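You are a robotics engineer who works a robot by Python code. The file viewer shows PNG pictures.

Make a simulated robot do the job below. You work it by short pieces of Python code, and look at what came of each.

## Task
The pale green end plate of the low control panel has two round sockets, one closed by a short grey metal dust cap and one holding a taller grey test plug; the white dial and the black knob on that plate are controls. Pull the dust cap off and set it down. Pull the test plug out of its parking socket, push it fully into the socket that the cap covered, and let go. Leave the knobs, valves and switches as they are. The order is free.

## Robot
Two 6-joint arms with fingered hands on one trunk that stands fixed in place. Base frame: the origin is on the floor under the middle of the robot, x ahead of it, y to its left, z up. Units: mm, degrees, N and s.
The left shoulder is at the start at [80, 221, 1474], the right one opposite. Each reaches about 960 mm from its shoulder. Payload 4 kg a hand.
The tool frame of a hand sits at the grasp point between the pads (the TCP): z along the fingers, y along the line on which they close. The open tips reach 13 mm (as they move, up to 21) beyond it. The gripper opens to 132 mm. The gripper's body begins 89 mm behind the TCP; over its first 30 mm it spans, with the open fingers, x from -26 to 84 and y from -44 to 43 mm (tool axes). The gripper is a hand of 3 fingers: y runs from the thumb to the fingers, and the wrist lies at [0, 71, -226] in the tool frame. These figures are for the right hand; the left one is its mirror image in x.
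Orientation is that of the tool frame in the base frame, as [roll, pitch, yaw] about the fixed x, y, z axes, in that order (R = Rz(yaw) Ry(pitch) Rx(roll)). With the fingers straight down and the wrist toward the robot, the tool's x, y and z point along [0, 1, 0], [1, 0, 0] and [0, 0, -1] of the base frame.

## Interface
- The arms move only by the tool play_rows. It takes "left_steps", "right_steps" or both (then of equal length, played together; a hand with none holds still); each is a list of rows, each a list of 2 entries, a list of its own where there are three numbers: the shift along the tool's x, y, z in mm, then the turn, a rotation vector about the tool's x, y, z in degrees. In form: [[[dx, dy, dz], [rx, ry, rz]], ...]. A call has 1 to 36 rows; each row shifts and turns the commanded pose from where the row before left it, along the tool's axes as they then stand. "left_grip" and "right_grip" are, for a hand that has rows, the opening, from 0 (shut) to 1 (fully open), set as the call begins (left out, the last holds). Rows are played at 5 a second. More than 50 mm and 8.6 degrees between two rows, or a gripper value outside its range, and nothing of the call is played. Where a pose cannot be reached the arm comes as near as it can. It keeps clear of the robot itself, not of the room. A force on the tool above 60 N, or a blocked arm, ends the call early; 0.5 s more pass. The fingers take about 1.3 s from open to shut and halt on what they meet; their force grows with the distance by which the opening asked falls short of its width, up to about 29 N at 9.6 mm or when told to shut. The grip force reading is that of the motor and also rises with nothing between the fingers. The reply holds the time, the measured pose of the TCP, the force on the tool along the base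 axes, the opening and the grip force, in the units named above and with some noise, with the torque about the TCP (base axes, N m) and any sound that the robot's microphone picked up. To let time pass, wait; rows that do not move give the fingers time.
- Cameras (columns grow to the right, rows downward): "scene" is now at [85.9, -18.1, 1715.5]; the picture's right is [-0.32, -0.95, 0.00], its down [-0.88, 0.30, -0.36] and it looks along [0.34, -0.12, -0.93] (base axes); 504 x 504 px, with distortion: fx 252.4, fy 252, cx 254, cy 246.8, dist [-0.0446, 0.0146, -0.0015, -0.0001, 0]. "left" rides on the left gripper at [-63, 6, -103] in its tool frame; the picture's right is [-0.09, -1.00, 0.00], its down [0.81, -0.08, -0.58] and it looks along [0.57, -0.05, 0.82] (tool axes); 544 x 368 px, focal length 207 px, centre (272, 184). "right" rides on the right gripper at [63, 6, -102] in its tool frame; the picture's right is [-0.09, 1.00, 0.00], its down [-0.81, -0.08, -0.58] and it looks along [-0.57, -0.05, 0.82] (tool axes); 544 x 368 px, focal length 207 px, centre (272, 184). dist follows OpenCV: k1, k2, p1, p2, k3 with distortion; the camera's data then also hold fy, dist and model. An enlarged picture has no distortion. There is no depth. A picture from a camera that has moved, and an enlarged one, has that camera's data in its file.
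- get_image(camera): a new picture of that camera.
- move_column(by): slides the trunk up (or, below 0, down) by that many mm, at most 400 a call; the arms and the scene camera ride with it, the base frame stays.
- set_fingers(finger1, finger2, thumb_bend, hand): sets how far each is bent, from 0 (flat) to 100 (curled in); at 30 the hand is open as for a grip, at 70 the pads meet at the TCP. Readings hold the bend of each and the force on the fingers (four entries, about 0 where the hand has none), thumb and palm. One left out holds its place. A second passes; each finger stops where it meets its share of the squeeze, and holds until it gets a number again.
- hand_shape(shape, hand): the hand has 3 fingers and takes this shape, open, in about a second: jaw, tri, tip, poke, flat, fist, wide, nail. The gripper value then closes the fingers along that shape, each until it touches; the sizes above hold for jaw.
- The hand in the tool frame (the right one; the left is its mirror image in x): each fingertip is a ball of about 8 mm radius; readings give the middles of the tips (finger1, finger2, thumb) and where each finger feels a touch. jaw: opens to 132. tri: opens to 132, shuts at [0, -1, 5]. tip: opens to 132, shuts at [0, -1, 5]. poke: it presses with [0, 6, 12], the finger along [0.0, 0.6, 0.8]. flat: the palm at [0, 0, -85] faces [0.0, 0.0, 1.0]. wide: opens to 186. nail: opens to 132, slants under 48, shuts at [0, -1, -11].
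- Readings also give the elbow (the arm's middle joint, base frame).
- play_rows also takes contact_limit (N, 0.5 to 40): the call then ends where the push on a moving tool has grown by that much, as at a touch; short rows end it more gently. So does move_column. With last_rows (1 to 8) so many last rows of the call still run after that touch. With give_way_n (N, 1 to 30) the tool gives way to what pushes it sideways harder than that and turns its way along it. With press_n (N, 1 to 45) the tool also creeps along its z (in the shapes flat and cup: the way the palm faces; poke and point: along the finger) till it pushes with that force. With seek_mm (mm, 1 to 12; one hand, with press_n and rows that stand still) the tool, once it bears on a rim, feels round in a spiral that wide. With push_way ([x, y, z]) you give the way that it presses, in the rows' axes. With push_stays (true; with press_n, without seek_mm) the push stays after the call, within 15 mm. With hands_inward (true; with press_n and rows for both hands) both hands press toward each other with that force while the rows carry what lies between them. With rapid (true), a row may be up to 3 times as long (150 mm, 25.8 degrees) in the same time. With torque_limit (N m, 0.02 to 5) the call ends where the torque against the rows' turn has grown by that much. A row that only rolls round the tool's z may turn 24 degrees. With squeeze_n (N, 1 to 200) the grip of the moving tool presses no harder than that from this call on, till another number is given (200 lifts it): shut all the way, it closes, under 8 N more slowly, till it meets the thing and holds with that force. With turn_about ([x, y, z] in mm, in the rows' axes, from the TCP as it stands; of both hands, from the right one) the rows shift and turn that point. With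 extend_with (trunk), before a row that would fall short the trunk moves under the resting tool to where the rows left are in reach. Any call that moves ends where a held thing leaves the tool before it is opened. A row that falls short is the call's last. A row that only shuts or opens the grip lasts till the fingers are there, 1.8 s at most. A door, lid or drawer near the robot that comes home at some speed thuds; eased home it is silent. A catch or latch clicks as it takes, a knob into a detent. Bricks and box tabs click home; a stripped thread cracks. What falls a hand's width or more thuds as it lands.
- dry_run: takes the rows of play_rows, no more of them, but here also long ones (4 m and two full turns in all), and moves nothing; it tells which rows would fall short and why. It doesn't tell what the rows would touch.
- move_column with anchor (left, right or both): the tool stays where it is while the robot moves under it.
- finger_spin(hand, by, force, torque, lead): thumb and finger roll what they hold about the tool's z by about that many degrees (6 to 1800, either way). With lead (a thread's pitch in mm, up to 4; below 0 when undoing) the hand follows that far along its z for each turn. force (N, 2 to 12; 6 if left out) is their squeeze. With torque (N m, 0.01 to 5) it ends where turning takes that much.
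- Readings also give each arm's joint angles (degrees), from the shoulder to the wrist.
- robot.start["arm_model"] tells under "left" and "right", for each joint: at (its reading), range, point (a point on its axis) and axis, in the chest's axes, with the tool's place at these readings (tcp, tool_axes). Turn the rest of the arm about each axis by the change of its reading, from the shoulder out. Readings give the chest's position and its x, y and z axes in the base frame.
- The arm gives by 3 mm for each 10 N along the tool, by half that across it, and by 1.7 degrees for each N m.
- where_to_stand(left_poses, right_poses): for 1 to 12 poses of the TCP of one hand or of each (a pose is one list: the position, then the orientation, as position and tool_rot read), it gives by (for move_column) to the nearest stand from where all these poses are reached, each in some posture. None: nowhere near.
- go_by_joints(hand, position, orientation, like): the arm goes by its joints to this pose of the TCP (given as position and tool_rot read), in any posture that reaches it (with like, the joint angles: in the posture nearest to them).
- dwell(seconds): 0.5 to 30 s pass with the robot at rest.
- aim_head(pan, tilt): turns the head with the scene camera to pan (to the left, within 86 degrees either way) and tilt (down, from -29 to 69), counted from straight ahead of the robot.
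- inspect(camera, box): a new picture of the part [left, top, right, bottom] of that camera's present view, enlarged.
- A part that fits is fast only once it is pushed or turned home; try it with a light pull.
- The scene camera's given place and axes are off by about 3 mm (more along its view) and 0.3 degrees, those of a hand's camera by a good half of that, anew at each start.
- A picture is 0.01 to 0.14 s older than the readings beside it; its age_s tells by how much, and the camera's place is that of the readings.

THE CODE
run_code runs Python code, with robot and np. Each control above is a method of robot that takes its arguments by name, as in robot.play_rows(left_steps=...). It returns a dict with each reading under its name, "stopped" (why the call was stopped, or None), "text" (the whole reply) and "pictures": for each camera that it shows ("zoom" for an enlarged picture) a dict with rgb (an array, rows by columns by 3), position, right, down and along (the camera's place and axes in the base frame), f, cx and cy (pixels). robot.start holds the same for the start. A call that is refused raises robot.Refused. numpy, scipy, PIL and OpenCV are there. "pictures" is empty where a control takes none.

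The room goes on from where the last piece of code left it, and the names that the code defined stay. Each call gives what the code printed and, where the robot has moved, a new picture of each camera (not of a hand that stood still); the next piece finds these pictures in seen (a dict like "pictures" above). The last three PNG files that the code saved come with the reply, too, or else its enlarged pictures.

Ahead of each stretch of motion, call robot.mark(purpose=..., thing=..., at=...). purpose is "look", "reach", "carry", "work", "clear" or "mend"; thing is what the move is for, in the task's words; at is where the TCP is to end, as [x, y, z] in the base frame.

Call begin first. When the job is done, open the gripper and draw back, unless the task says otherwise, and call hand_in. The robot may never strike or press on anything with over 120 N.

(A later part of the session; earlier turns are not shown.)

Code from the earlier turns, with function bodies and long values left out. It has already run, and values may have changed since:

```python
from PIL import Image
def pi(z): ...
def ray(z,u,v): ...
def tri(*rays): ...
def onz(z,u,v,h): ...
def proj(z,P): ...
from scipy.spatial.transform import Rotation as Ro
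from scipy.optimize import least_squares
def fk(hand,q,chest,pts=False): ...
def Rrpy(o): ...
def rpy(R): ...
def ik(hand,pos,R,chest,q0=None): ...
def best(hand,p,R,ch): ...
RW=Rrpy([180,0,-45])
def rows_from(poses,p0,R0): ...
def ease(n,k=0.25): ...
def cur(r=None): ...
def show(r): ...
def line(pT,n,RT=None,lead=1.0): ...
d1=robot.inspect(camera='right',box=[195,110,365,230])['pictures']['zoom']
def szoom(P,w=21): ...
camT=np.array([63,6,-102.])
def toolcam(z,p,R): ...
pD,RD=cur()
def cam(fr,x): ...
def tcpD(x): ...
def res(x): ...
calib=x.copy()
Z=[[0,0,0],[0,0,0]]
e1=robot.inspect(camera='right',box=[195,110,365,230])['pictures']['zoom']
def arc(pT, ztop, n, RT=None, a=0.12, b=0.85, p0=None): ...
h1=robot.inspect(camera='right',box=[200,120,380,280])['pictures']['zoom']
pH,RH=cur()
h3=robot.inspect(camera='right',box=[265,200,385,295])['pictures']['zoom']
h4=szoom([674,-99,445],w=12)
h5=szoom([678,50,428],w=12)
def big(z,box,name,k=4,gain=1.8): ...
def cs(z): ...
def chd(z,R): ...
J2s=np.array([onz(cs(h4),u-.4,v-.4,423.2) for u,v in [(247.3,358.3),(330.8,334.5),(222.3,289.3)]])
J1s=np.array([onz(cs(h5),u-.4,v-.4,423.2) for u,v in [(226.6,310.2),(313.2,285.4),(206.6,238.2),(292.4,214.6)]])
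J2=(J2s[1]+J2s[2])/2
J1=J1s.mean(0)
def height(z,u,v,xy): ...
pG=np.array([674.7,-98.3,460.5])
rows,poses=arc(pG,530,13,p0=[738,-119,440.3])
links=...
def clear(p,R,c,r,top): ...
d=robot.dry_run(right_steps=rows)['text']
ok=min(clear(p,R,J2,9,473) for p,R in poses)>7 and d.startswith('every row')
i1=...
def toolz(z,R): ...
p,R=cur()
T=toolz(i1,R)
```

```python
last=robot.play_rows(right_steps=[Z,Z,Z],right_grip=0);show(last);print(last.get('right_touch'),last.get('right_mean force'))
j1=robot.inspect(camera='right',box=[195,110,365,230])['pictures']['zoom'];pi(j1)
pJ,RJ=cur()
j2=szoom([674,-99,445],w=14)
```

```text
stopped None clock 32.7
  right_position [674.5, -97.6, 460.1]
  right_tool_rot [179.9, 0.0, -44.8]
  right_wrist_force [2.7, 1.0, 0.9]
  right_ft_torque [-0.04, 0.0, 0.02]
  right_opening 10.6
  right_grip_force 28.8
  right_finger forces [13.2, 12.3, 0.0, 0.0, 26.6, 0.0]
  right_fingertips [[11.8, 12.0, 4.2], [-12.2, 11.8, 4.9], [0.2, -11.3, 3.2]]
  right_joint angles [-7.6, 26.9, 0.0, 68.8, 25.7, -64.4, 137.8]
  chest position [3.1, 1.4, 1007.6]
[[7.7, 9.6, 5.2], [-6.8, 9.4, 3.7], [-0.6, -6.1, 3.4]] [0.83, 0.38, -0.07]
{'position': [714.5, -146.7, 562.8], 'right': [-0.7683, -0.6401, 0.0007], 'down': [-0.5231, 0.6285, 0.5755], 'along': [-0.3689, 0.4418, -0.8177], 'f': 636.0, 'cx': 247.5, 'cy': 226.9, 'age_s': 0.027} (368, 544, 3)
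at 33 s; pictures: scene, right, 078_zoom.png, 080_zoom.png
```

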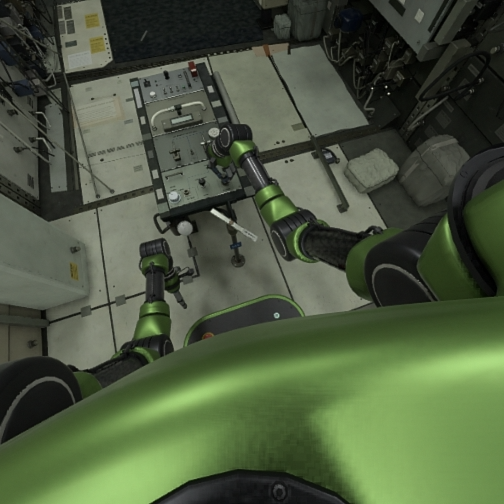

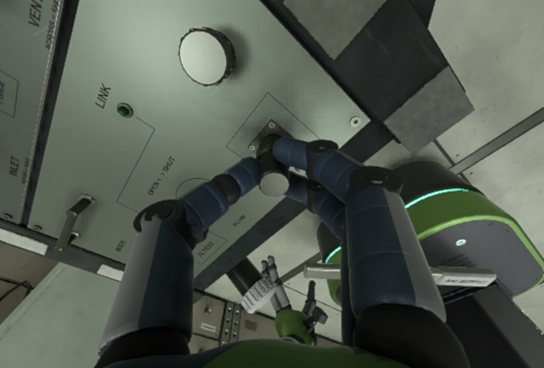

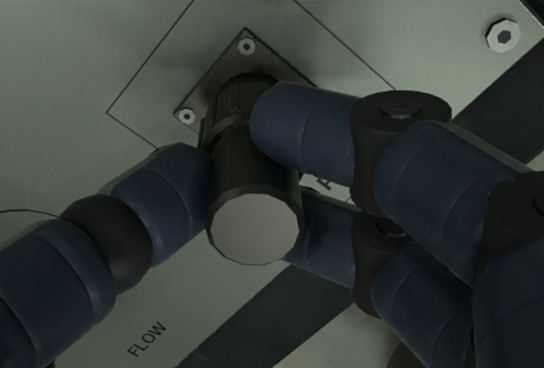

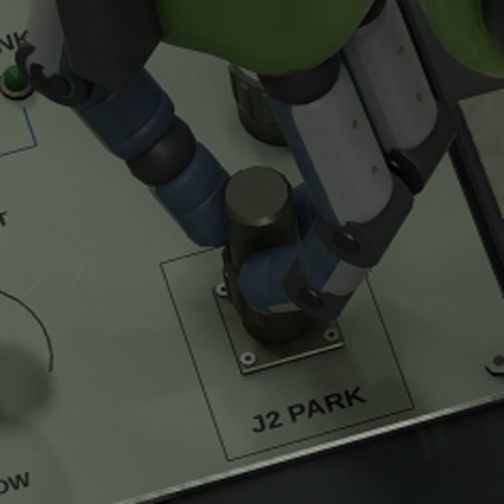

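```python
robot.mark(purpose='work',thing='test plug',at=[674.5,-98,490])
rows=[[[0,0,-d],[0,0,0]] for d in [2,3,4,5,5,5,5]]
last=robot.play_rows(right_steps=rows,contact_limit=38);show(last);print(last.get('right_touch'),[l for l in last['text'].split('\n') if 'heard' in l])
k1=robot.inspect(camera='right',box=[195,110,365,230])['pictures']['zoom'];pi(k1)
pK,RK=cur()
k2=szoom([674,-99,455],w=14);pi(k2)
```

```text
stopped None clock 34.8
  right_position [674.5, -98.8, 488.7]
  right_tool_rot [-180.0, 0.1, -44.8]
  right_wrist_force [-0.1, -0.3, -0.7]
  right_ft_torque [0.01, 0.0, -0.05]
  right_opening 10.6
  right_grip_force 28.9
  right_finger forces [16.2, 16.6, 0.0, 0.0, 26.9, 0.0]
  right_fingertips [[11.8, 12.0, 4.2], [-12.2, 11.8, 4.9], [0.2, -11.3, 3.2]]
  right_joint angles [-7.5, 27.0, 0.0, 73.4, 24.9, -68.7, 139.9]
  chest position [2.7, 1.2, 1007.6]
[[7.8, 9.1, 4.8], [-7.9, 8.9, 4.6], [0.3, -4.5, 3.0]] ['heard: pop']
{'position': [714.4, -148.7, 590.9], 'right': [-0.7675, -0.6411, 0.0003], 'down': [-0.5244, 0.6281, 0.5748], 'along': [-0.3686, 0.441, -0.8182], 'f': 636.0, 'cx': 247.5, 'cy': 226.9, 'age_s': 0.044} (368, 544, 3)
{'position': [86.1, -18.0, 1245.4], 'right': [-0.3235, -0.9462, 0.0009], 'down': [-0.8825, 0.3014, -0.361], 'along': [0.3413, -0.1176, -0.9326], 'f': 3762.1, 'cx': 715.7, 'cy': 1282.2, 'age_s': 0.026} (504, 504, 3)
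at 35 s; pictures: scene, right, 083_zoom.png, 085_zoom.png
```

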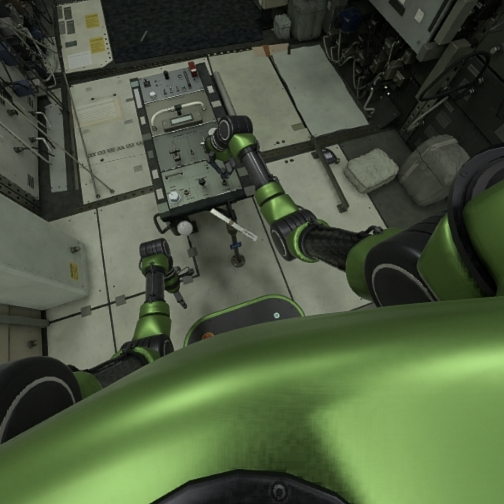

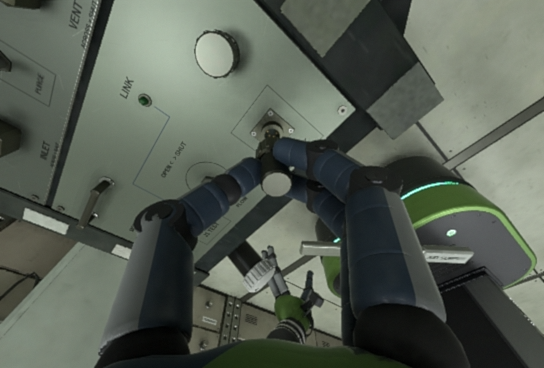

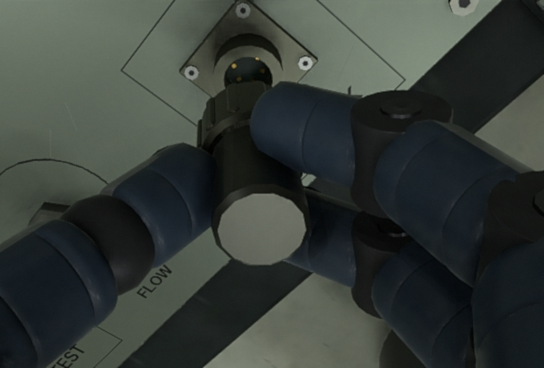

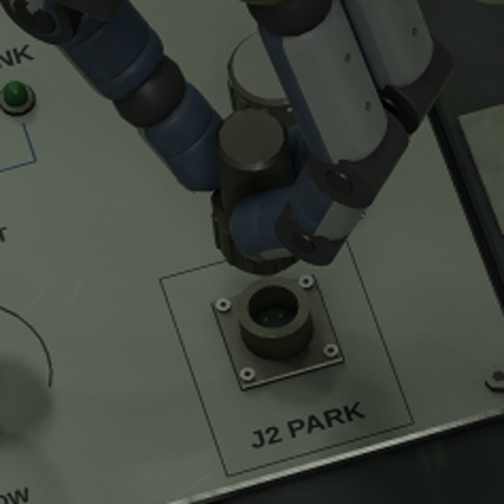

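```python
def side(zs,box,name,k=4,gain=2.5):
    ims=[Image.fromarray(np.clip(z['rgb'].astype(float)*gain,0,255).astype(np.uint8)).crop(box) for z in zs]
    W=Image.new('RGB',(sum(i.width for i in ims)*k,ims[0].height*k));xx=0
    for im in ims:
        W.paste(im.resize((im.width*k,im.height*k),Image.LANCZOS),(xx,0));xx+=im.width*k
    W.save(name)
side([j1,k1],(180,50,330,280),'a.png',4,3.0)
side([j2,k2],(190,90,340,380),'b.png',4,3.0)
pi(j2)
```

```text
{'position': [86.5, -17.8, 1245.4], 'right': [-0.3234, -0.9462, 0.0011], 'down': [-0.8827, 0.3013, -0.3607], 'along': [0.341, -0.1177, -0.9327], 'f': 3762.1, 'cx': 715.7, 'cy': 1266.9, 'age_s': 0.042} (504, 504, 3)
at 35 s; pictures: a.png, b.png
```

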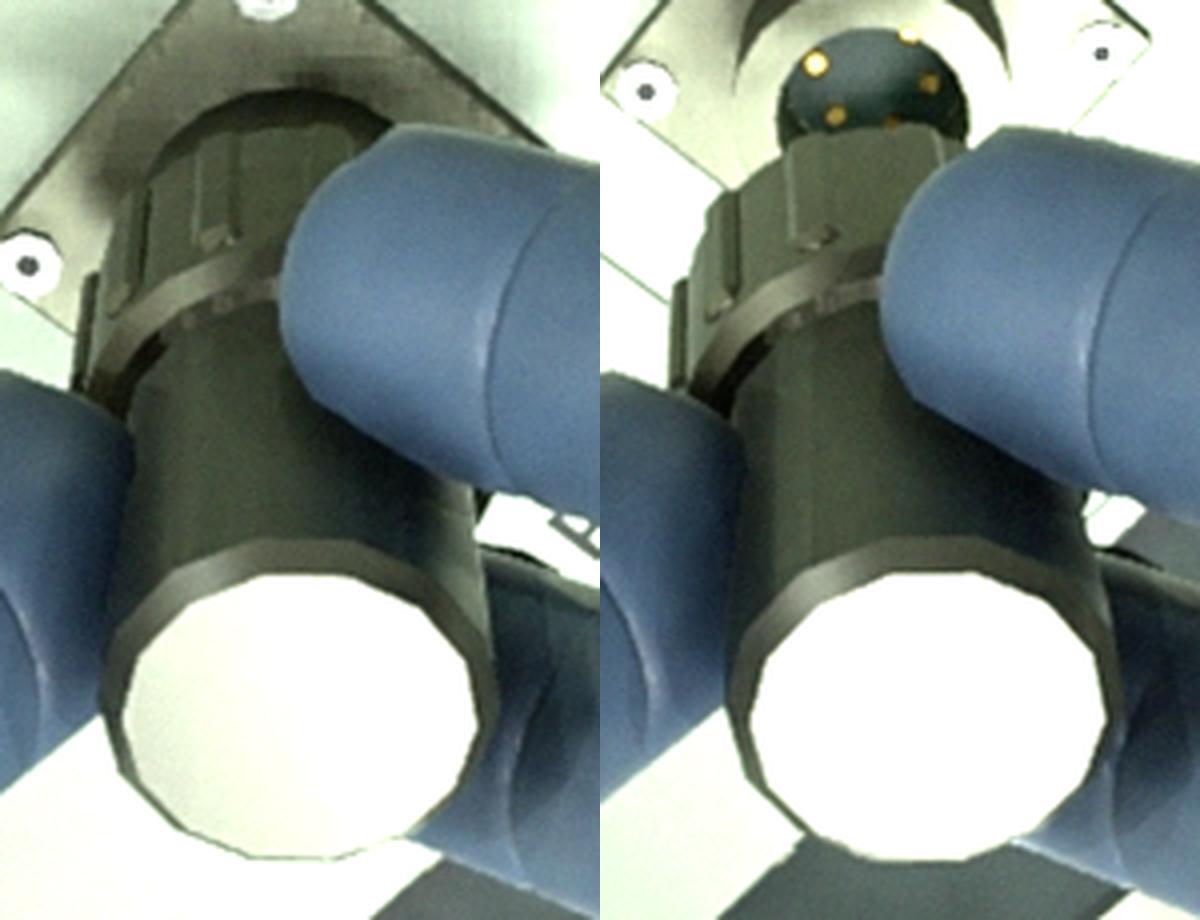

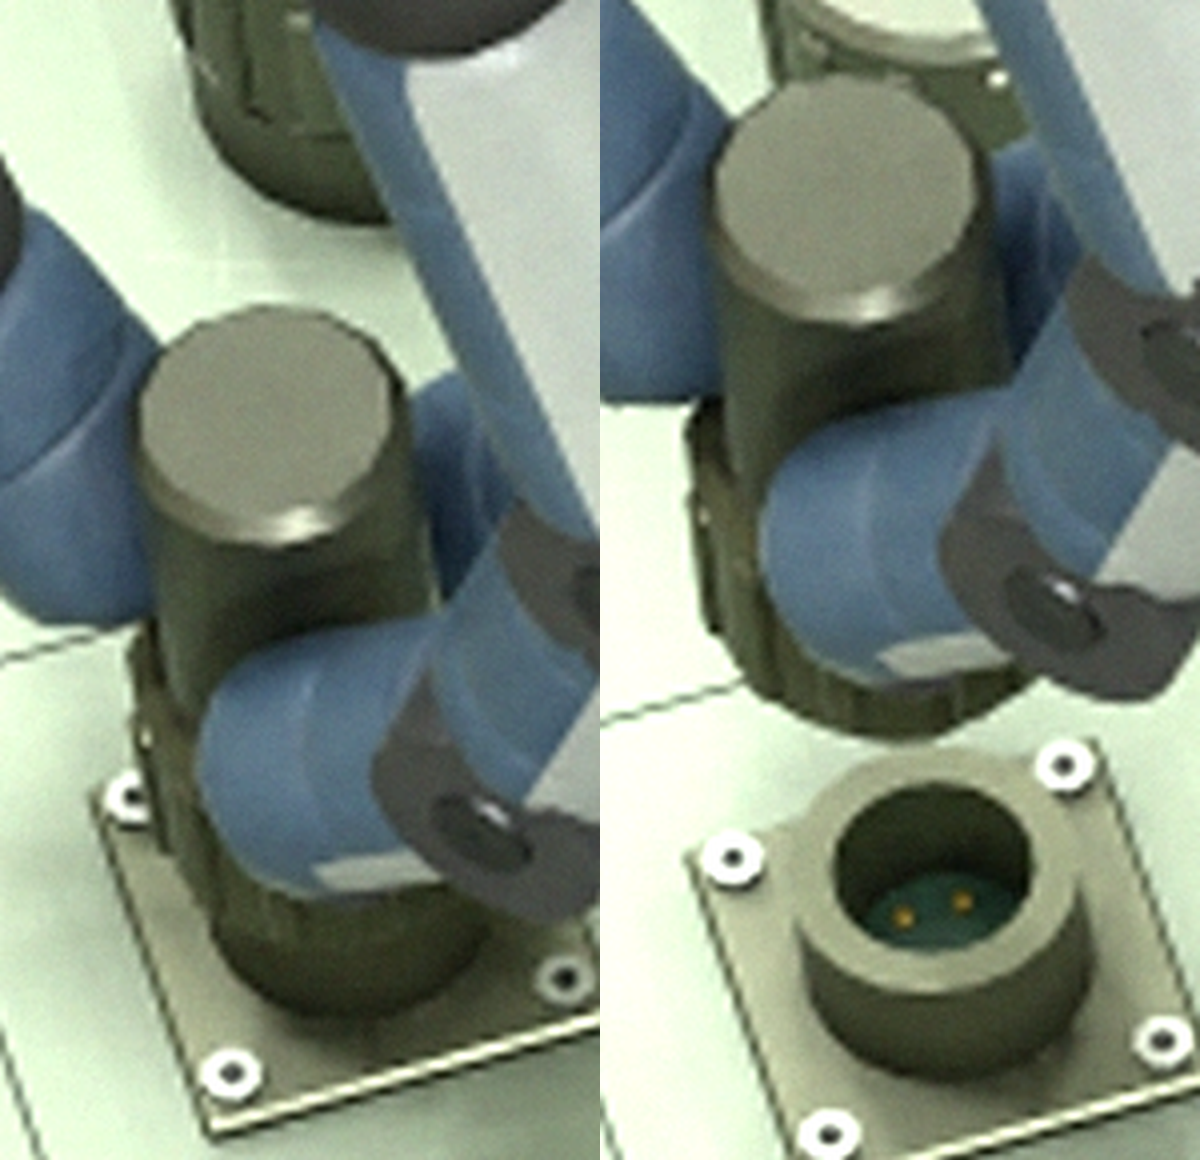

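```python
RP=RW@Ro.from_rotvec([np.radians(-2.6),0,0]).as_matrix()
noseT=np.array([0,1.7,37.])
pHov=np.array([680.4,52.4,476.5])
rows,poses=arc(pHov,535,12,RT=RP,p0=[674.5,-98.4,489])
for p,R in poses:
    n=p+R@noseT;print(p,'nose',n,'knob gap',round(np.hypot(max(0,np.linalg.norm(n[:2]-[686,-18])-20),max(0,n[2]-458)),1))
d=robot.dry_run(right_steps=rows)['text'];print(d)
if d.startswith('every row'):
    robot.mark(purpose='carry',thing='test plug',at=[680.4,52.4,460])
    last=robot.play_rows(right_steps=rows);show(last)
    l1=robot.inspect(camera='right',box=[195,110,365,230])['pictures']['zoom'];pi(l1)
    pL,RL=cur()
    l2=szoom([678,50,450],w=14);pi(l2)
```

```text
[674.51 -98.17 492.05] nose [673.25 -99.35 455.06] knob gap 62.3
[674.64 -94.8  500.53] nose [673.32 -96.04 463.54] knob gap 59.3
[675.09 -83.4  510.59] nose [673.67 -84.75 473.6 ] knob gap 50.4
[675.87 -63.45 518.26] nose [674.32 -64.93 481.28] knob gap 36.7
[676.72 -41.67 521.64] nose [675.04 -43.3  484.67] knob gap 27.7
[677.58 -19.63 521.76] nose [675.77 -21.41 484.81] knob gap 26.8
[678.44   2.22 518.84] nose [676.49   0.3  481.9 ] knob gap 23.9
[679.26  23.24 512.29] nose [677.17  21.18 475.37] knob gap 26.6
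[679.97  41.29 500.88] nose [677.75  39.08 463.97] knob gap 38.1
[680.31  50.07 488.46] nose [678.    47.77 451.57] knob gap 46.3
[680.39  52.26 479.56] nose [678.03  49.89 442.67] knob gap 48.4
[680.4  52.4 476.5] nose [678.01  50.01 439.62] knob gap 48.5
every row is in reach
right fingertips at the last pose, as now bent (base frame): [[679.0, 35.0, 472.0], [662.0, 52.0, 472.0], [687.0, 60.0, 472.0]]
stopped None clock 37.6
  right_position [680.3, 52.9, 474.9]
  right_tool_rot [177.5, -0.1, -45.0]
  right_wrist_force [-0.3, -0.5, 0.1]
  right_ft_torque [0.02, -0.02, 0.0]
  right_opening 10.7
  right_grip_force 28.7
  right_finger forces [16.9, 16.5, 0.0, 0.0, 26.9, 0.0]
  right_fingertips [[11.8, 12.0, 4.2], [-12.2, 11.8, 4.9], [0.2, -11.3, 3.2]]
  right_joint angles [-22.6, 37.2, 0.0, 54.6, 15.9, -57.4, 153.1]
  chest position [2.8, 1.7, 1007.6]
{'position': [722.1, 5.8, 578.7], 'right': [-0.7686, -0.6383, 0.0418], 'down': [-0.5056, 0.6461, 0.5718], 'along': [-0.392, 0.4183, -0.8193], 'f': 636.0, 'cx': 247.5, 'cy': 226.9, 'age_s': 0.029} (368, 544, 3)
{'position': [86.2, -17.4, 1245.4], 'right': [-0.3235, -0.9462, 0.0014], 'down': [-0.8826, 0.3012, -0.361], 'along': [0.3412, -0.1181, -0.9326], 'f': 3762.1, 'cx': 1300.7, 'cy': 1133.6, 'age_s': 0.044} (504, 504, 3)
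at 38 s; pictures: scene, right, 089_zoom.png, 091_zoom.png
```

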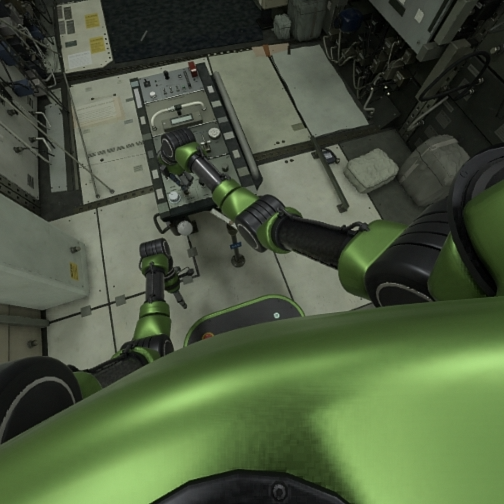

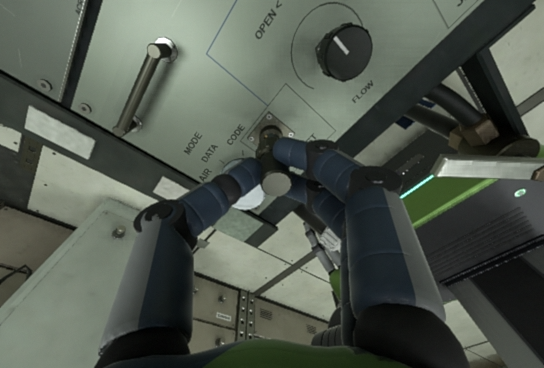

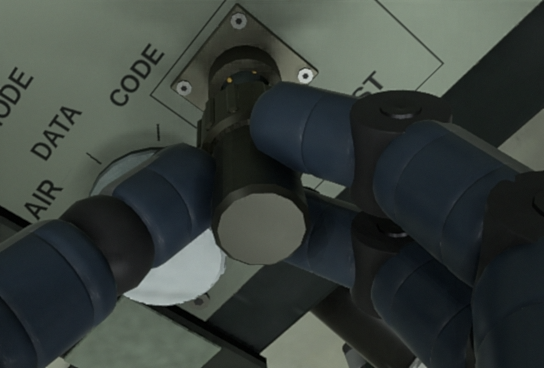

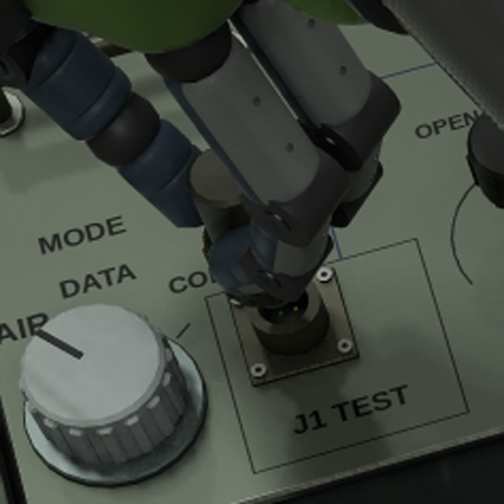

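```python
import cv2
def dot(z,u,v,r=3):
    g=cv2.GaussianBlur(z['rgb'].astype(np.float32).mean(2),(0,0),1.0)
    G=cv2.resize(g[v-8:v+9,u-8:u+9],None,fx=10,fy=10,interpolation=cv2.INTER_CUBIC)
    c=85;w=r*10;sub=G[c-w:c+w,c-w:c+w];iy,ix=np.unravel_index(sub.argmin(),sub.shape)
    return (u-8+(c-w+ix+.5)/10-.5,v-8+(c-w+iy+.5)/10-.5)
def flange(z,Rtrue,Rread,pts,offs,h0):
    # socket centre (at screw-top height) in the tool frame; plate is level in the base frame
    T=toolz(z,Rread);uv=[dot(z,*p) for p in pts]
    def f(c): return np.concatenate([proj(T,c+Rtrue.T@np.array(o))-np.array(p) for o,p in zip(offs,uv)])
    s=least_squares(f,[0,2,h0]);
    s2=least_squares(lambda c:f(np.r_[c,h0]),[0,2])
    return s.x,np.abs(s.fun).max(),s2.x
a=11.25;offs=[(-a,-a,0),(a,-a,0),(a,a,0)]
def Rcam(z):  # hand orientation as used for that picture
    C=np.array([z['right'],z['down'],z['along']]).T
    return C@Ccal.T
Ccal=np.mean([Rx.T@np.array([z['right'],z['down'],z['along']]).T for z,Rx in [(d1,RD),(j1,RJ),(k1,RK),(l1,RL),(h3,RH)]],axis=0)
U,_,Vt=np.linalg.svd(Ccal);Ccal=U@Vt
print('open at J2',flange(i1,RW,Rcam(i1),[(314,103),(242,45),(183,114)],offs,37.3))
print('seated J2',flange(j1,RW,Rcam(j1),[(246,47),(186,116)],offs[1:],37.3))
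print('lifted J2',flange(k1,RW,Rcam(k1),[(305,63),(243,10),(191,73)],offs,65.8))
cL=flange(l1,RP,Rcam(l1),[(305,76),(238,21),(183,88)],offs,52.8);print('hover J1',cL)
print('top seated',onz(toolz(j1,Rcam(j1)),254.6,228.4,-12.5),'top now',onz(toolz(k1,Rcam(k1)),261.9,228.4,-12.5))
side([k1,l1],(180,10,330,280),'a.png',4,2.5)
side([l2],(170,130,370,400),'b.png',4,3.0)
```

```text
open at J2 (array([-0.52,  1.63, 38.53]), np.float64(0.21155769884522613), array([-0.02,  1.68]))
seated J2 (array([-0.61,  2.48, 37.38]), np.float64(0.289371408114647), array([-0.58,  2.49]))
lifted J2 (array([-1.19,  1.36, 67.07]), np.float64(0.2843228123244188), array([-0.75,  1.4 ]))
hover J1 (array([ 0.53,  0.6 , 53.01]), np.float64(0.22532498776169518), array([0.6 , 0.61]))
top seated [ -0.01   2.66 -12.5 ] top now [ -0.12   3.93 -12.5 ]
at 38 s; pictures: a.png, b.png
```

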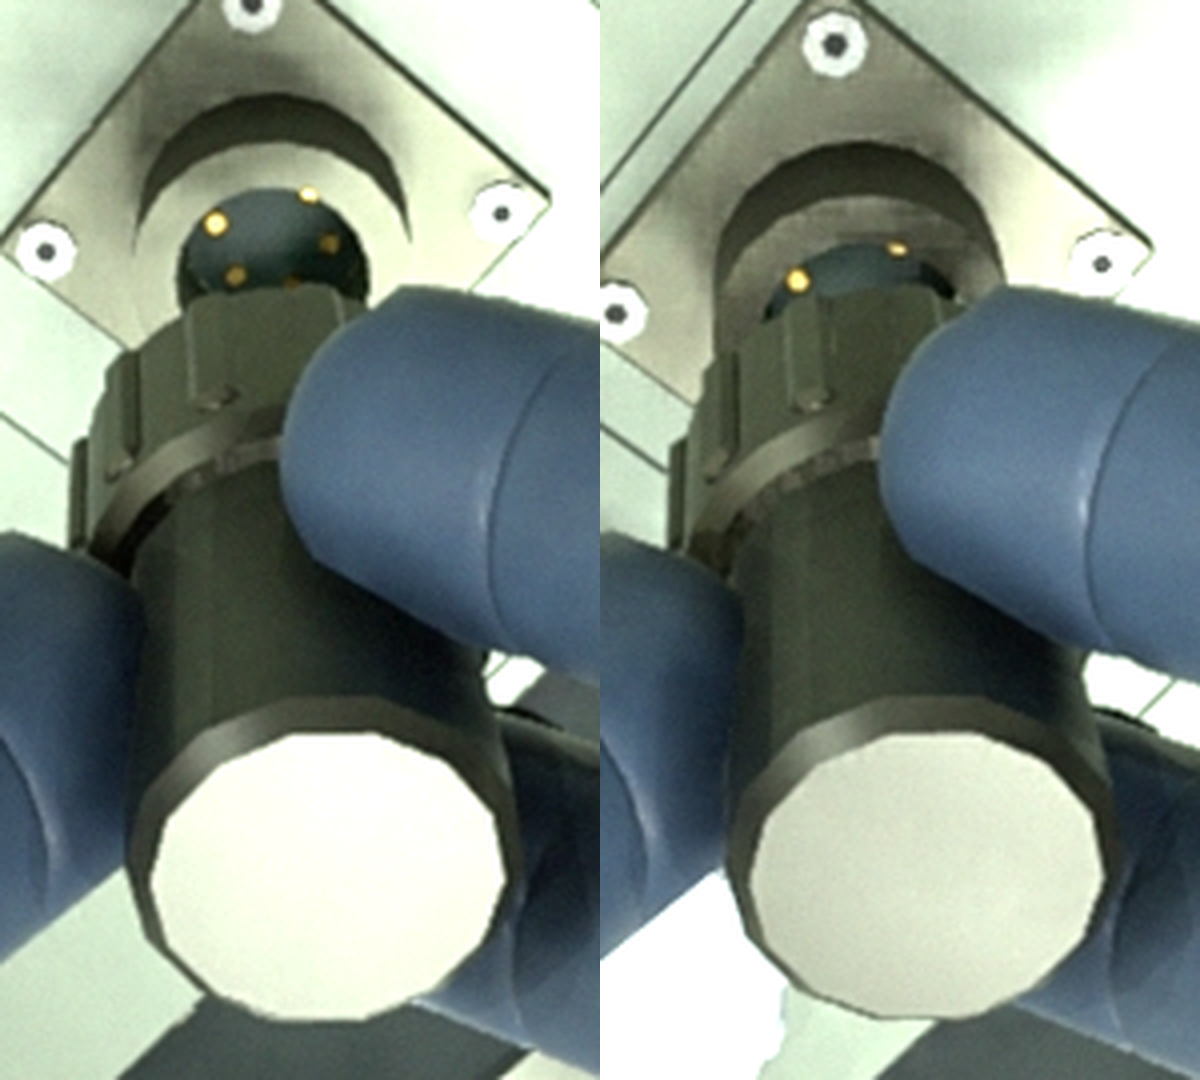

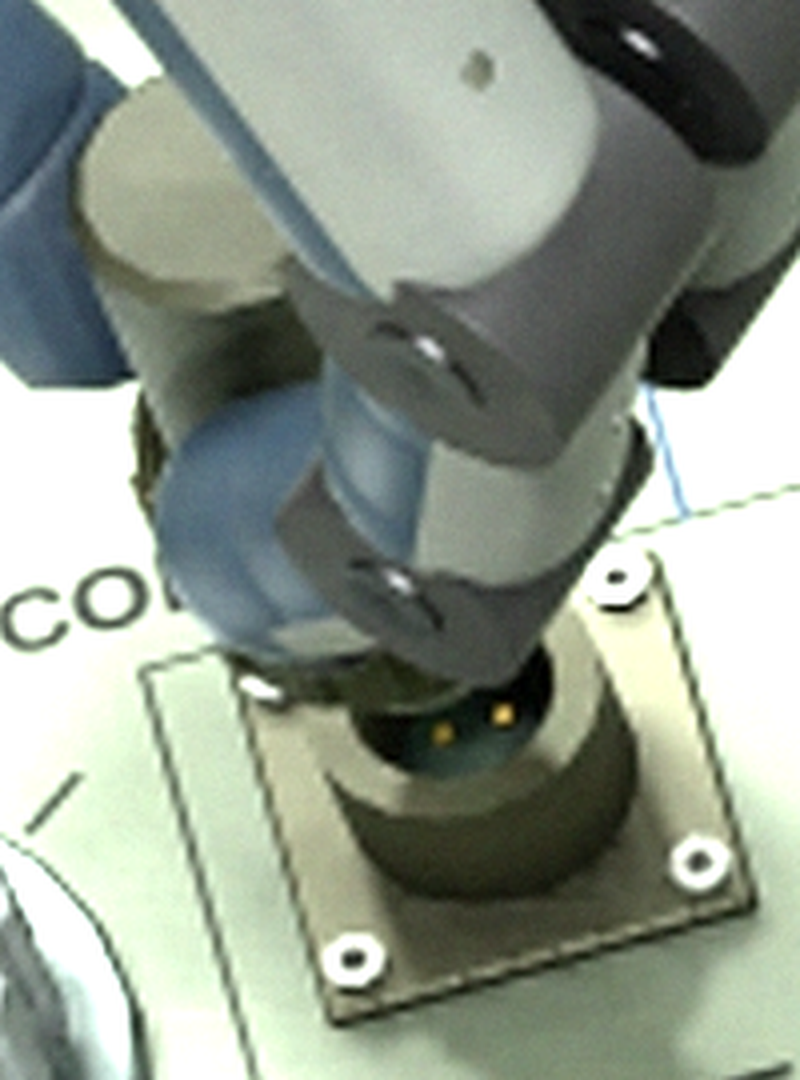

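```python
ax=np.array([0,-0.045,0.999])
robot.mark(purpose='work',thing='test plug',at=[681,51.7,459])
rows=[[(ax*2+[1.0,-0.1,0]).tolist(),[0,0,0]]]+[[(ax*d).tolist(),[0,0,0]] for d in [2,2,2,2,2,2,2,1.5]]
last=robot.play_rows(right_steps=rows,contact_limit=7);show(last);print(last.get('right_touch'),[l for l in last['text'].split('\n') if 'heard' in l])
m1=robot.inspect(camera='right',box=[195,110,365,230])['pictures']['zoom']
m2=szoom([678,50,445],w=14)
```

```text
stopped stopped in row 8 (right hand): the force on the tool changed by as much as was asked; the commanded pose now lies on the row's line, as far along as the tool got clock 39.6
  right_position [680.7, 50.3, 467.5]
  right_tool_rot [177.4, 0.1, -45.0]
  right_wrist_force [-0.9, -0.6, 2.3]
  right_ft_torque [-0.02, 0.05, -0.04]
  right_opening 10.9
  right_grip_force 28.3
  right_finger forces [16.7, 17.5, 0.0, 0.0, 26.4, 0.1]
  right_fingertips [[12.3, 11.3, 4.2], [-12.2, 11.8, 4.9], [0.2, -11.3, 3.2]]
  right_joint angles [-22.4, 37.8, 0.0, 52.3, 16.3, -55.9, 152.3]
  chest position [2.5, 1.7, 1007.5]
[[7.8, 8.1, 4.9], [-8.1, 9.1, 4.4], [-0.5, -4.8, 2.6]] []
at 40 s; pictures: scene, right, 094_zoom.png, 096_zoom.png
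```

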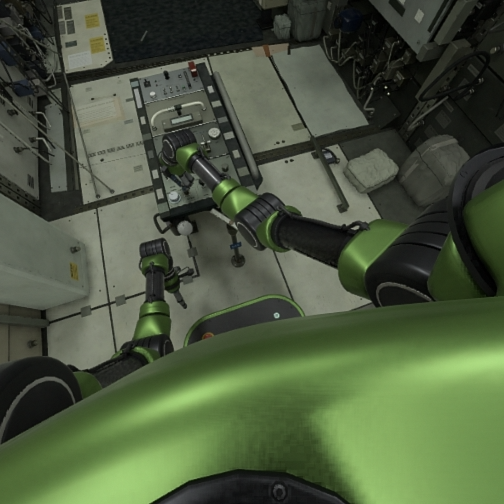

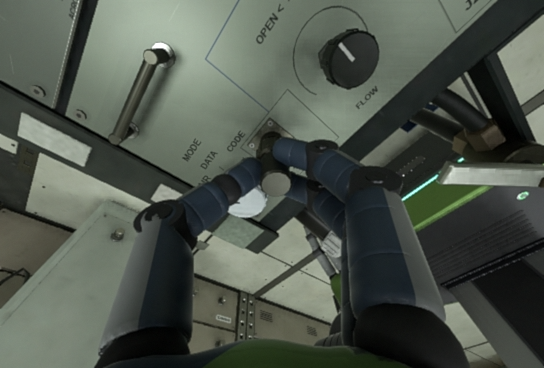

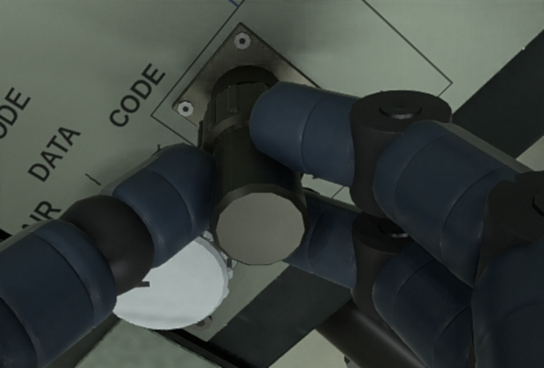

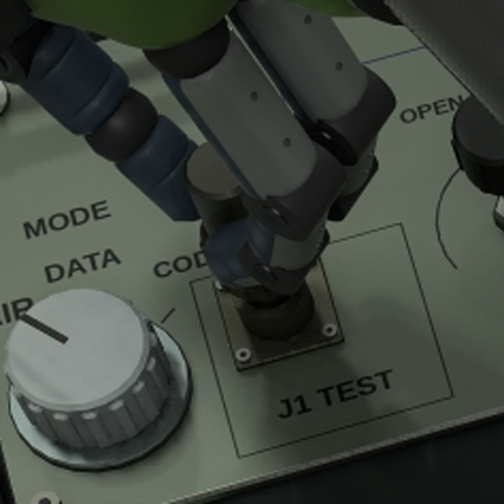

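```python
print(flange(m1,RP,Rcam(m1),[(241,41),(185,109)],offs[1:],44))
m3=szoom([678,50,434],w=12);pi(m3)
u,v=proj(cs(m3),[678,50,433]);print(u,v)
u=int(u);v=int(v)
side([m3],(u-80,v-90,u+80,v+80),'b.png',6,4.0)
side([j1,m1],(170,20,330,280),'a.png',4,3.0)
print(flange(m1,RP,Rcam(m1),[(241,41),(185,109)],offs[1:],43))
```

```text
(array([-2.23,  1.23, 46.37]), np.float64(0.06933230573852711), array([-1.32,  1.44]))
{'position': [85.8, -17.4, 1245.3], 'right': [-0.3235, -0.9462, 0.0013], 'down': [-0.8825, 0.3012, -0.3613], 'along': [0.3415, -0.118, -0.9324], 'f': 3762.1, 'cx': 1285.4, 'cy': 1088.9, 'age_s': 0.018} (504, 504, 3)
266.041717547051 254.5502064084891
(array([-2.23,  1.23, 46.37]), np.float64(0.06933223265147603), array([-0.94,  1.53]))
at 40 s; pictures: b.png, a.png
```

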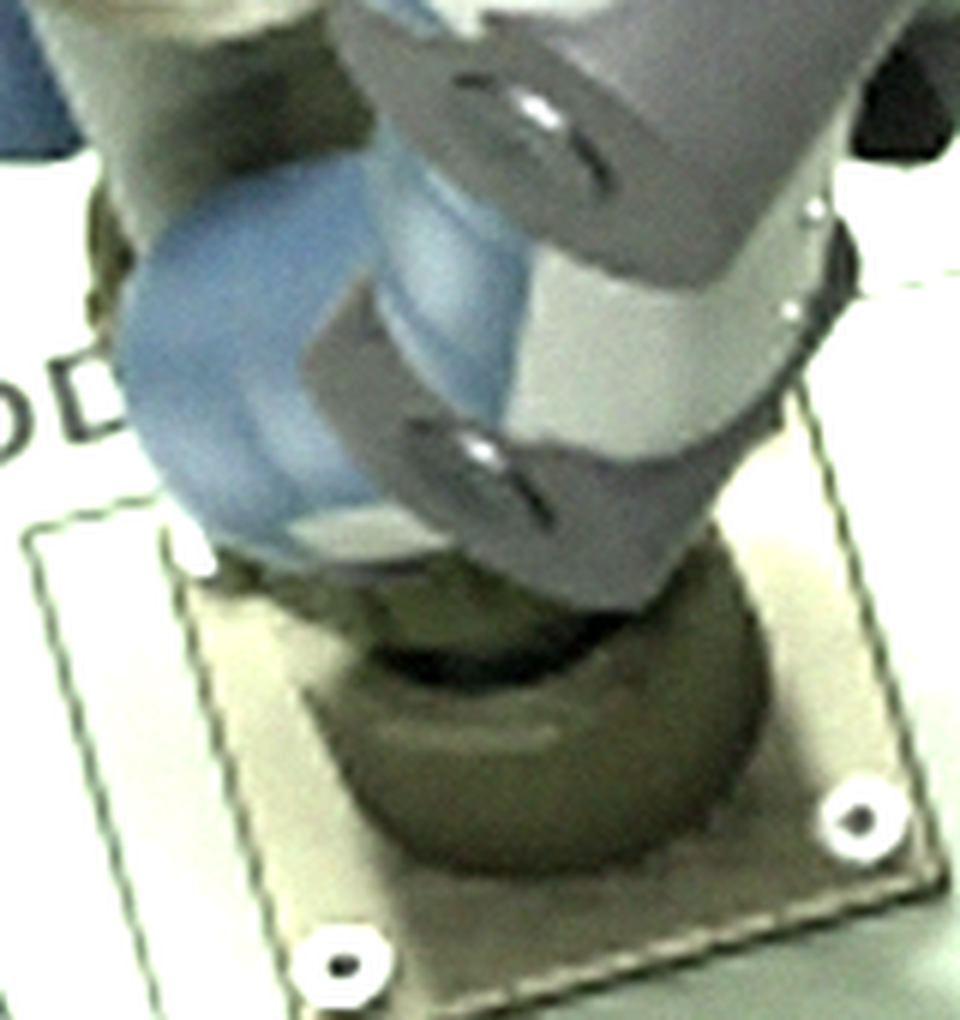

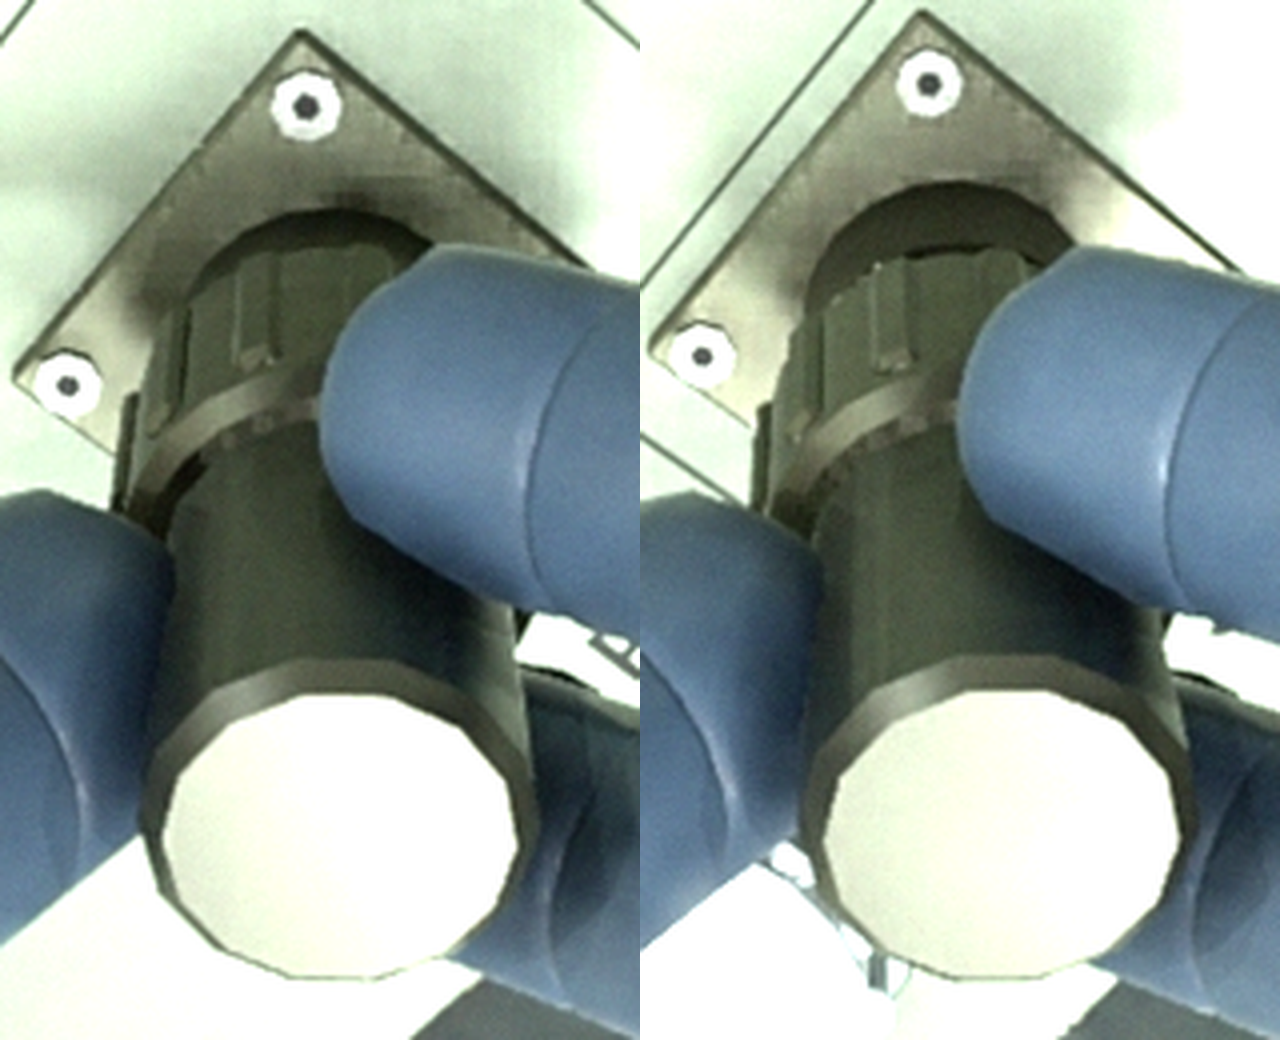

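```python
last=robot.play_rows(right_steps=[Z]*5,press_n=25,seek_mm=3,push_way=[0,-0.04,1]);show(last);print(last.get('right_touch'),last.get('right_mean force'))
print([l for l in last['text'].split('\n') if not l.startswith(('left','right','chest','trunk','head','clock'))])
n1=robot.inspect(camera='right',box=[195,110,365,230])['pictures']['zoom']
n2=szoom([678,50,445],w=14)
```

```text
stopped stopped in row 5 (right hand): it sank and bears again, or is held from two sides; the commanded pose is now the measured one clock 44.9
  right_position [680.4, 52.6, 458.2]
  right_tool_rot [176.2, -0.3, -44.9]
  right_wrist_force [-1.9, 0.2, 4.0]
  right_ft_torque [0.01, 0.01, -0.05]
  right_opening 13.2
  right_grip_force 28.9
  right_finger forces [21.1, 23.5, 0.1, 0.0, 27.1, 0.0]
  right_fingertips [[11.9, 12.9, 3.9], [-11.8, 13.2, 2.9], [0.5, -8.6, 2.3]]
  right_joint angles [-22.8, 39.2, 0.0, 48.5, 15.7, -54.5, 152.1]
  chest position [2.5, 1.6, 1007.2]
[[8.9, 10.2, 3.8], [-7.4, 9.9, 3.9], [-0.1, -4.6, 2.3]] [-1.27, -0.47, 6.19]
['the right tool went since the first touch: [0.1, 1.7, -9.1]', 'heard: snap', 'stopped in row 5 (right hand): it sank and bears again, or is held from two sides; the commanded pose is now the measured one']
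at 45 s; pictures: scene, right, 101_zoom.png, 103_zoom.png
```

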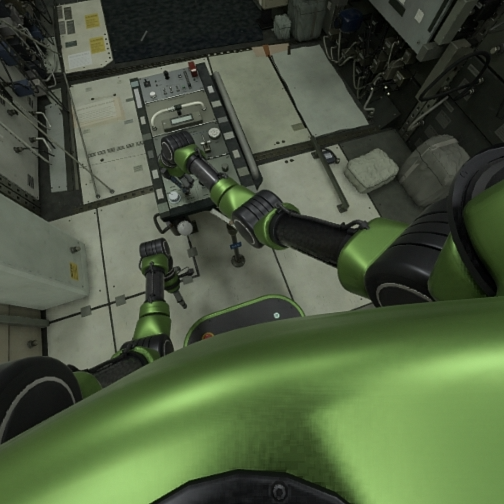

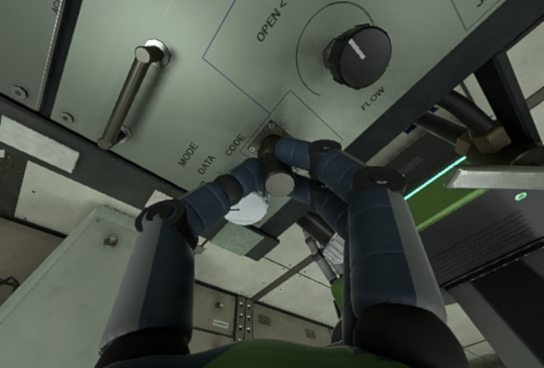

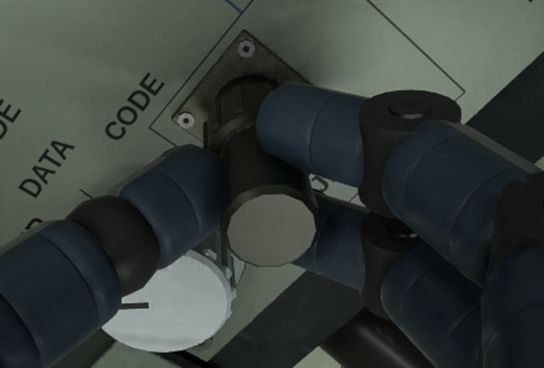

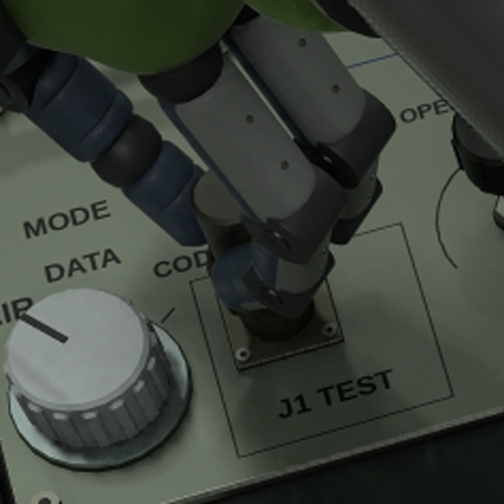

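```python
Rn=Rcam(n1)
def top_h(z,R,pts,top):
    c=flange(z,R,Rcam(z),pts,offs[1:],36)[0];T=toolz(z,Rcam(z));up=R.T@np.array([0,0,1.])
    s=least_squares(lambda h:proj(T,c+up*h[0])-np.array(top),[50]);return c,s.x,s.fun
print('J2',top_h(j1,Rcam(j1),[(246,47),(186,116)],(254.6,228.4)))
print('J1',top_h(n1,Rn,[(246,49),(186,120)],(272,229.5)))
print('LED',proj(cs(robot.get_image(camera='scene')['pictures']['scene']),[767,-55,425]))
side([j1,n1],(170,20,330,280),'a.png',4,3.0)
n3=szoom([720,-20,430],w=45)
```

```text
J2 (array([-0.62,  2.47, 37.37]), array([48.89]), array([-0.68,  0.01]))
J1 (array([-0.9 ,  2.25, 36.69]), array([49.11]), array([-1.57,  0.26]))
LED [206.84 166.73]
at 45 s; pictures: a.png
```

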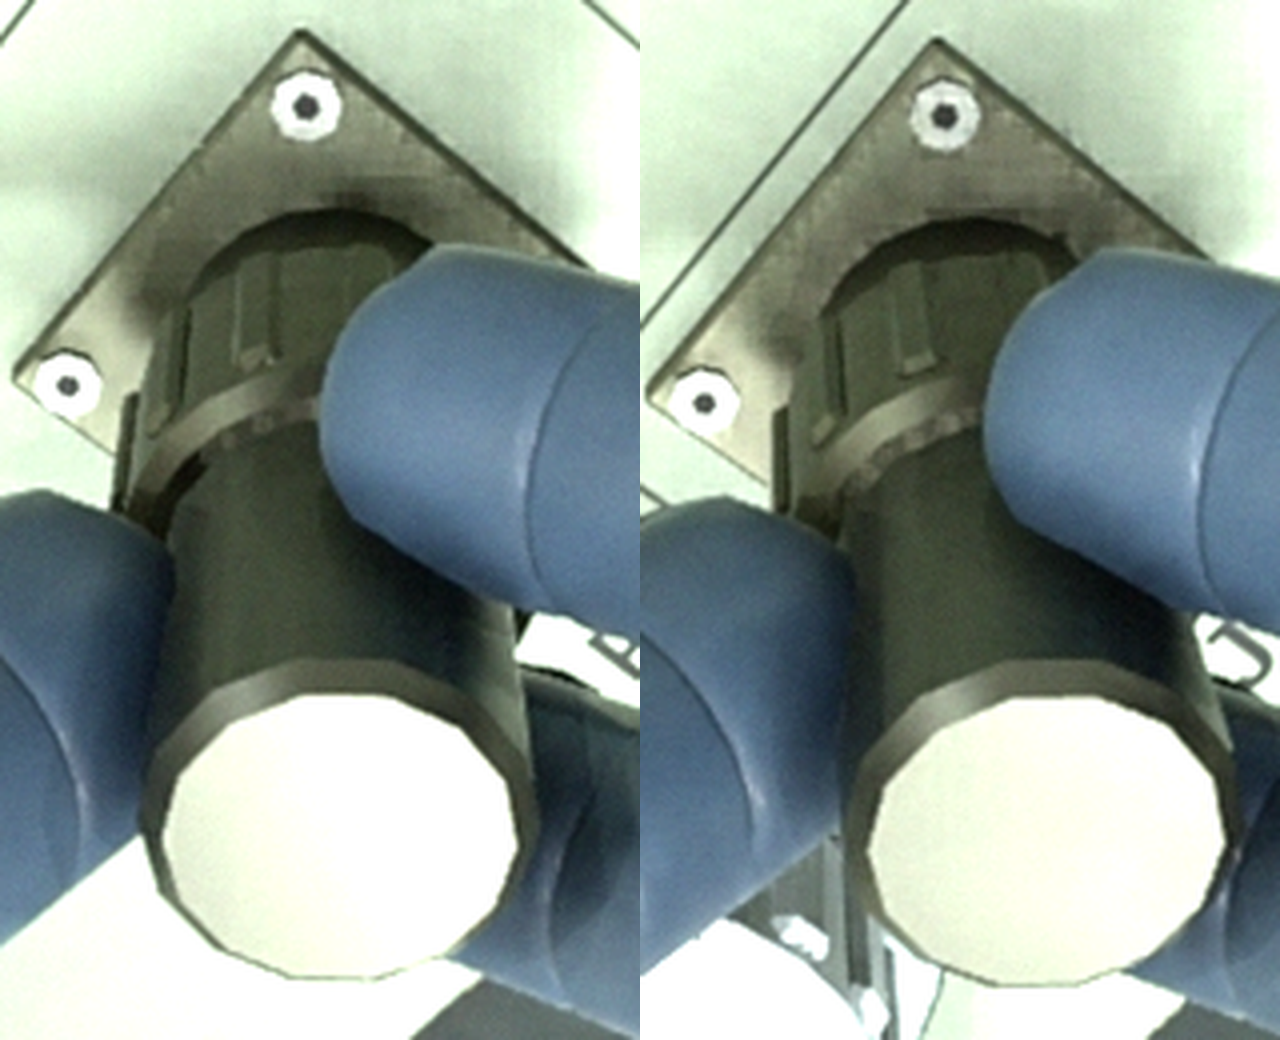

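```python
robot.mark(purpose='clear',thing='test plug',at=[655,40,575])
last=robot.play_rows(right_steps=[Z],right_grip=0.36);show(last)
p0,Rc=cur();pT=np.array([655,40,575.]);rv=Ro.from_matrix(Rc.T@RW).as_rotvec()
poses=[]
for s in ease(9,.3):
    sl=np.clip((s-.3)/.7,0,1)**1.5
    poses.append((p0+(pT-p0)*np.array([sl,sl,s]),Rc@Ro.from_rotvec(rv*s).as_matrix()))
rows=rows_from(poses,p0,Rc)
d=robot.dry_run(right_steps=rows)['text'];print(d)
if d.startswith('every row') and last['right_opening']>40:
    last=robot.play_rows(right_steps=rows);show(last);print([l for l in last['text'].split('\n') if 'heard' in l])
    o1=szoom([680,55,445],w=20)
    o2=szoom([800,-20,430],w=75)
    o3=robot.inspect(camera='right',box=[130,0,400,180])['pictures']['zoom']
```

```text
stopped None clock 46.9
  right_position [680.5, 52.6, 458.4]
  right_tool_rot [176.2, -0.3, -44.9]
  right_wrist_force [1.1, 0.0, -0.5]
  right_ft_torque [0.02, 0.04, 0.01]
  right_opening 47.8
  right_grip_force 0.2
  right_finger forces [0.0, 0.0, 0.0, 0.0, 0.0, 0.0]
  right_fingertips [[12.0, 31.6, 4.9], [-11.7, 31.7, 5.2], [-0.2, -32.4, 4.3]]
  right_joint angles [-22.8, 39.2, 0.0, 48.6, 15.7, -54.5, 152.2]
  chest position [2.8, 1.7, 1007.6]
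every row is in reach
right fingertips at the last pose, as now bent (base frame): [[641.0, 9.0, 568.0], [624.0, 26.0, 568.0], [678.0, 64.0, 570.0]]
stopped None clock 49.1
  right_position [654.6, 40.9, 574.6]
  right_tool_rot [-179.8, -0.2, -44.7]
  right_wrist_force [0.0, -0.5, 1.0]
  right_ft_torque [0.01, -0.01, 0.01]
  right_opening 47.4
  right_grip_force 0.0
  right_finger forces [0.0, 0.0, 0.0, 0.0, 0.0, 0.0]
  right_fingertips [[12.0, 31.6, 4.9], [-11.7, 31.7, 5.2], [0.2, -33.0, 5.7]]
  right_joint angles [-21.9, 32.0, 0.0, 79.5, 15.3, -74.1, 157.4]
  chest position [2.7, 1.6, 1007.6]
[]
at 49 s; pictures: scene, right, 112_zoom.png, 114_zoom.png, 115_zoom.png
```

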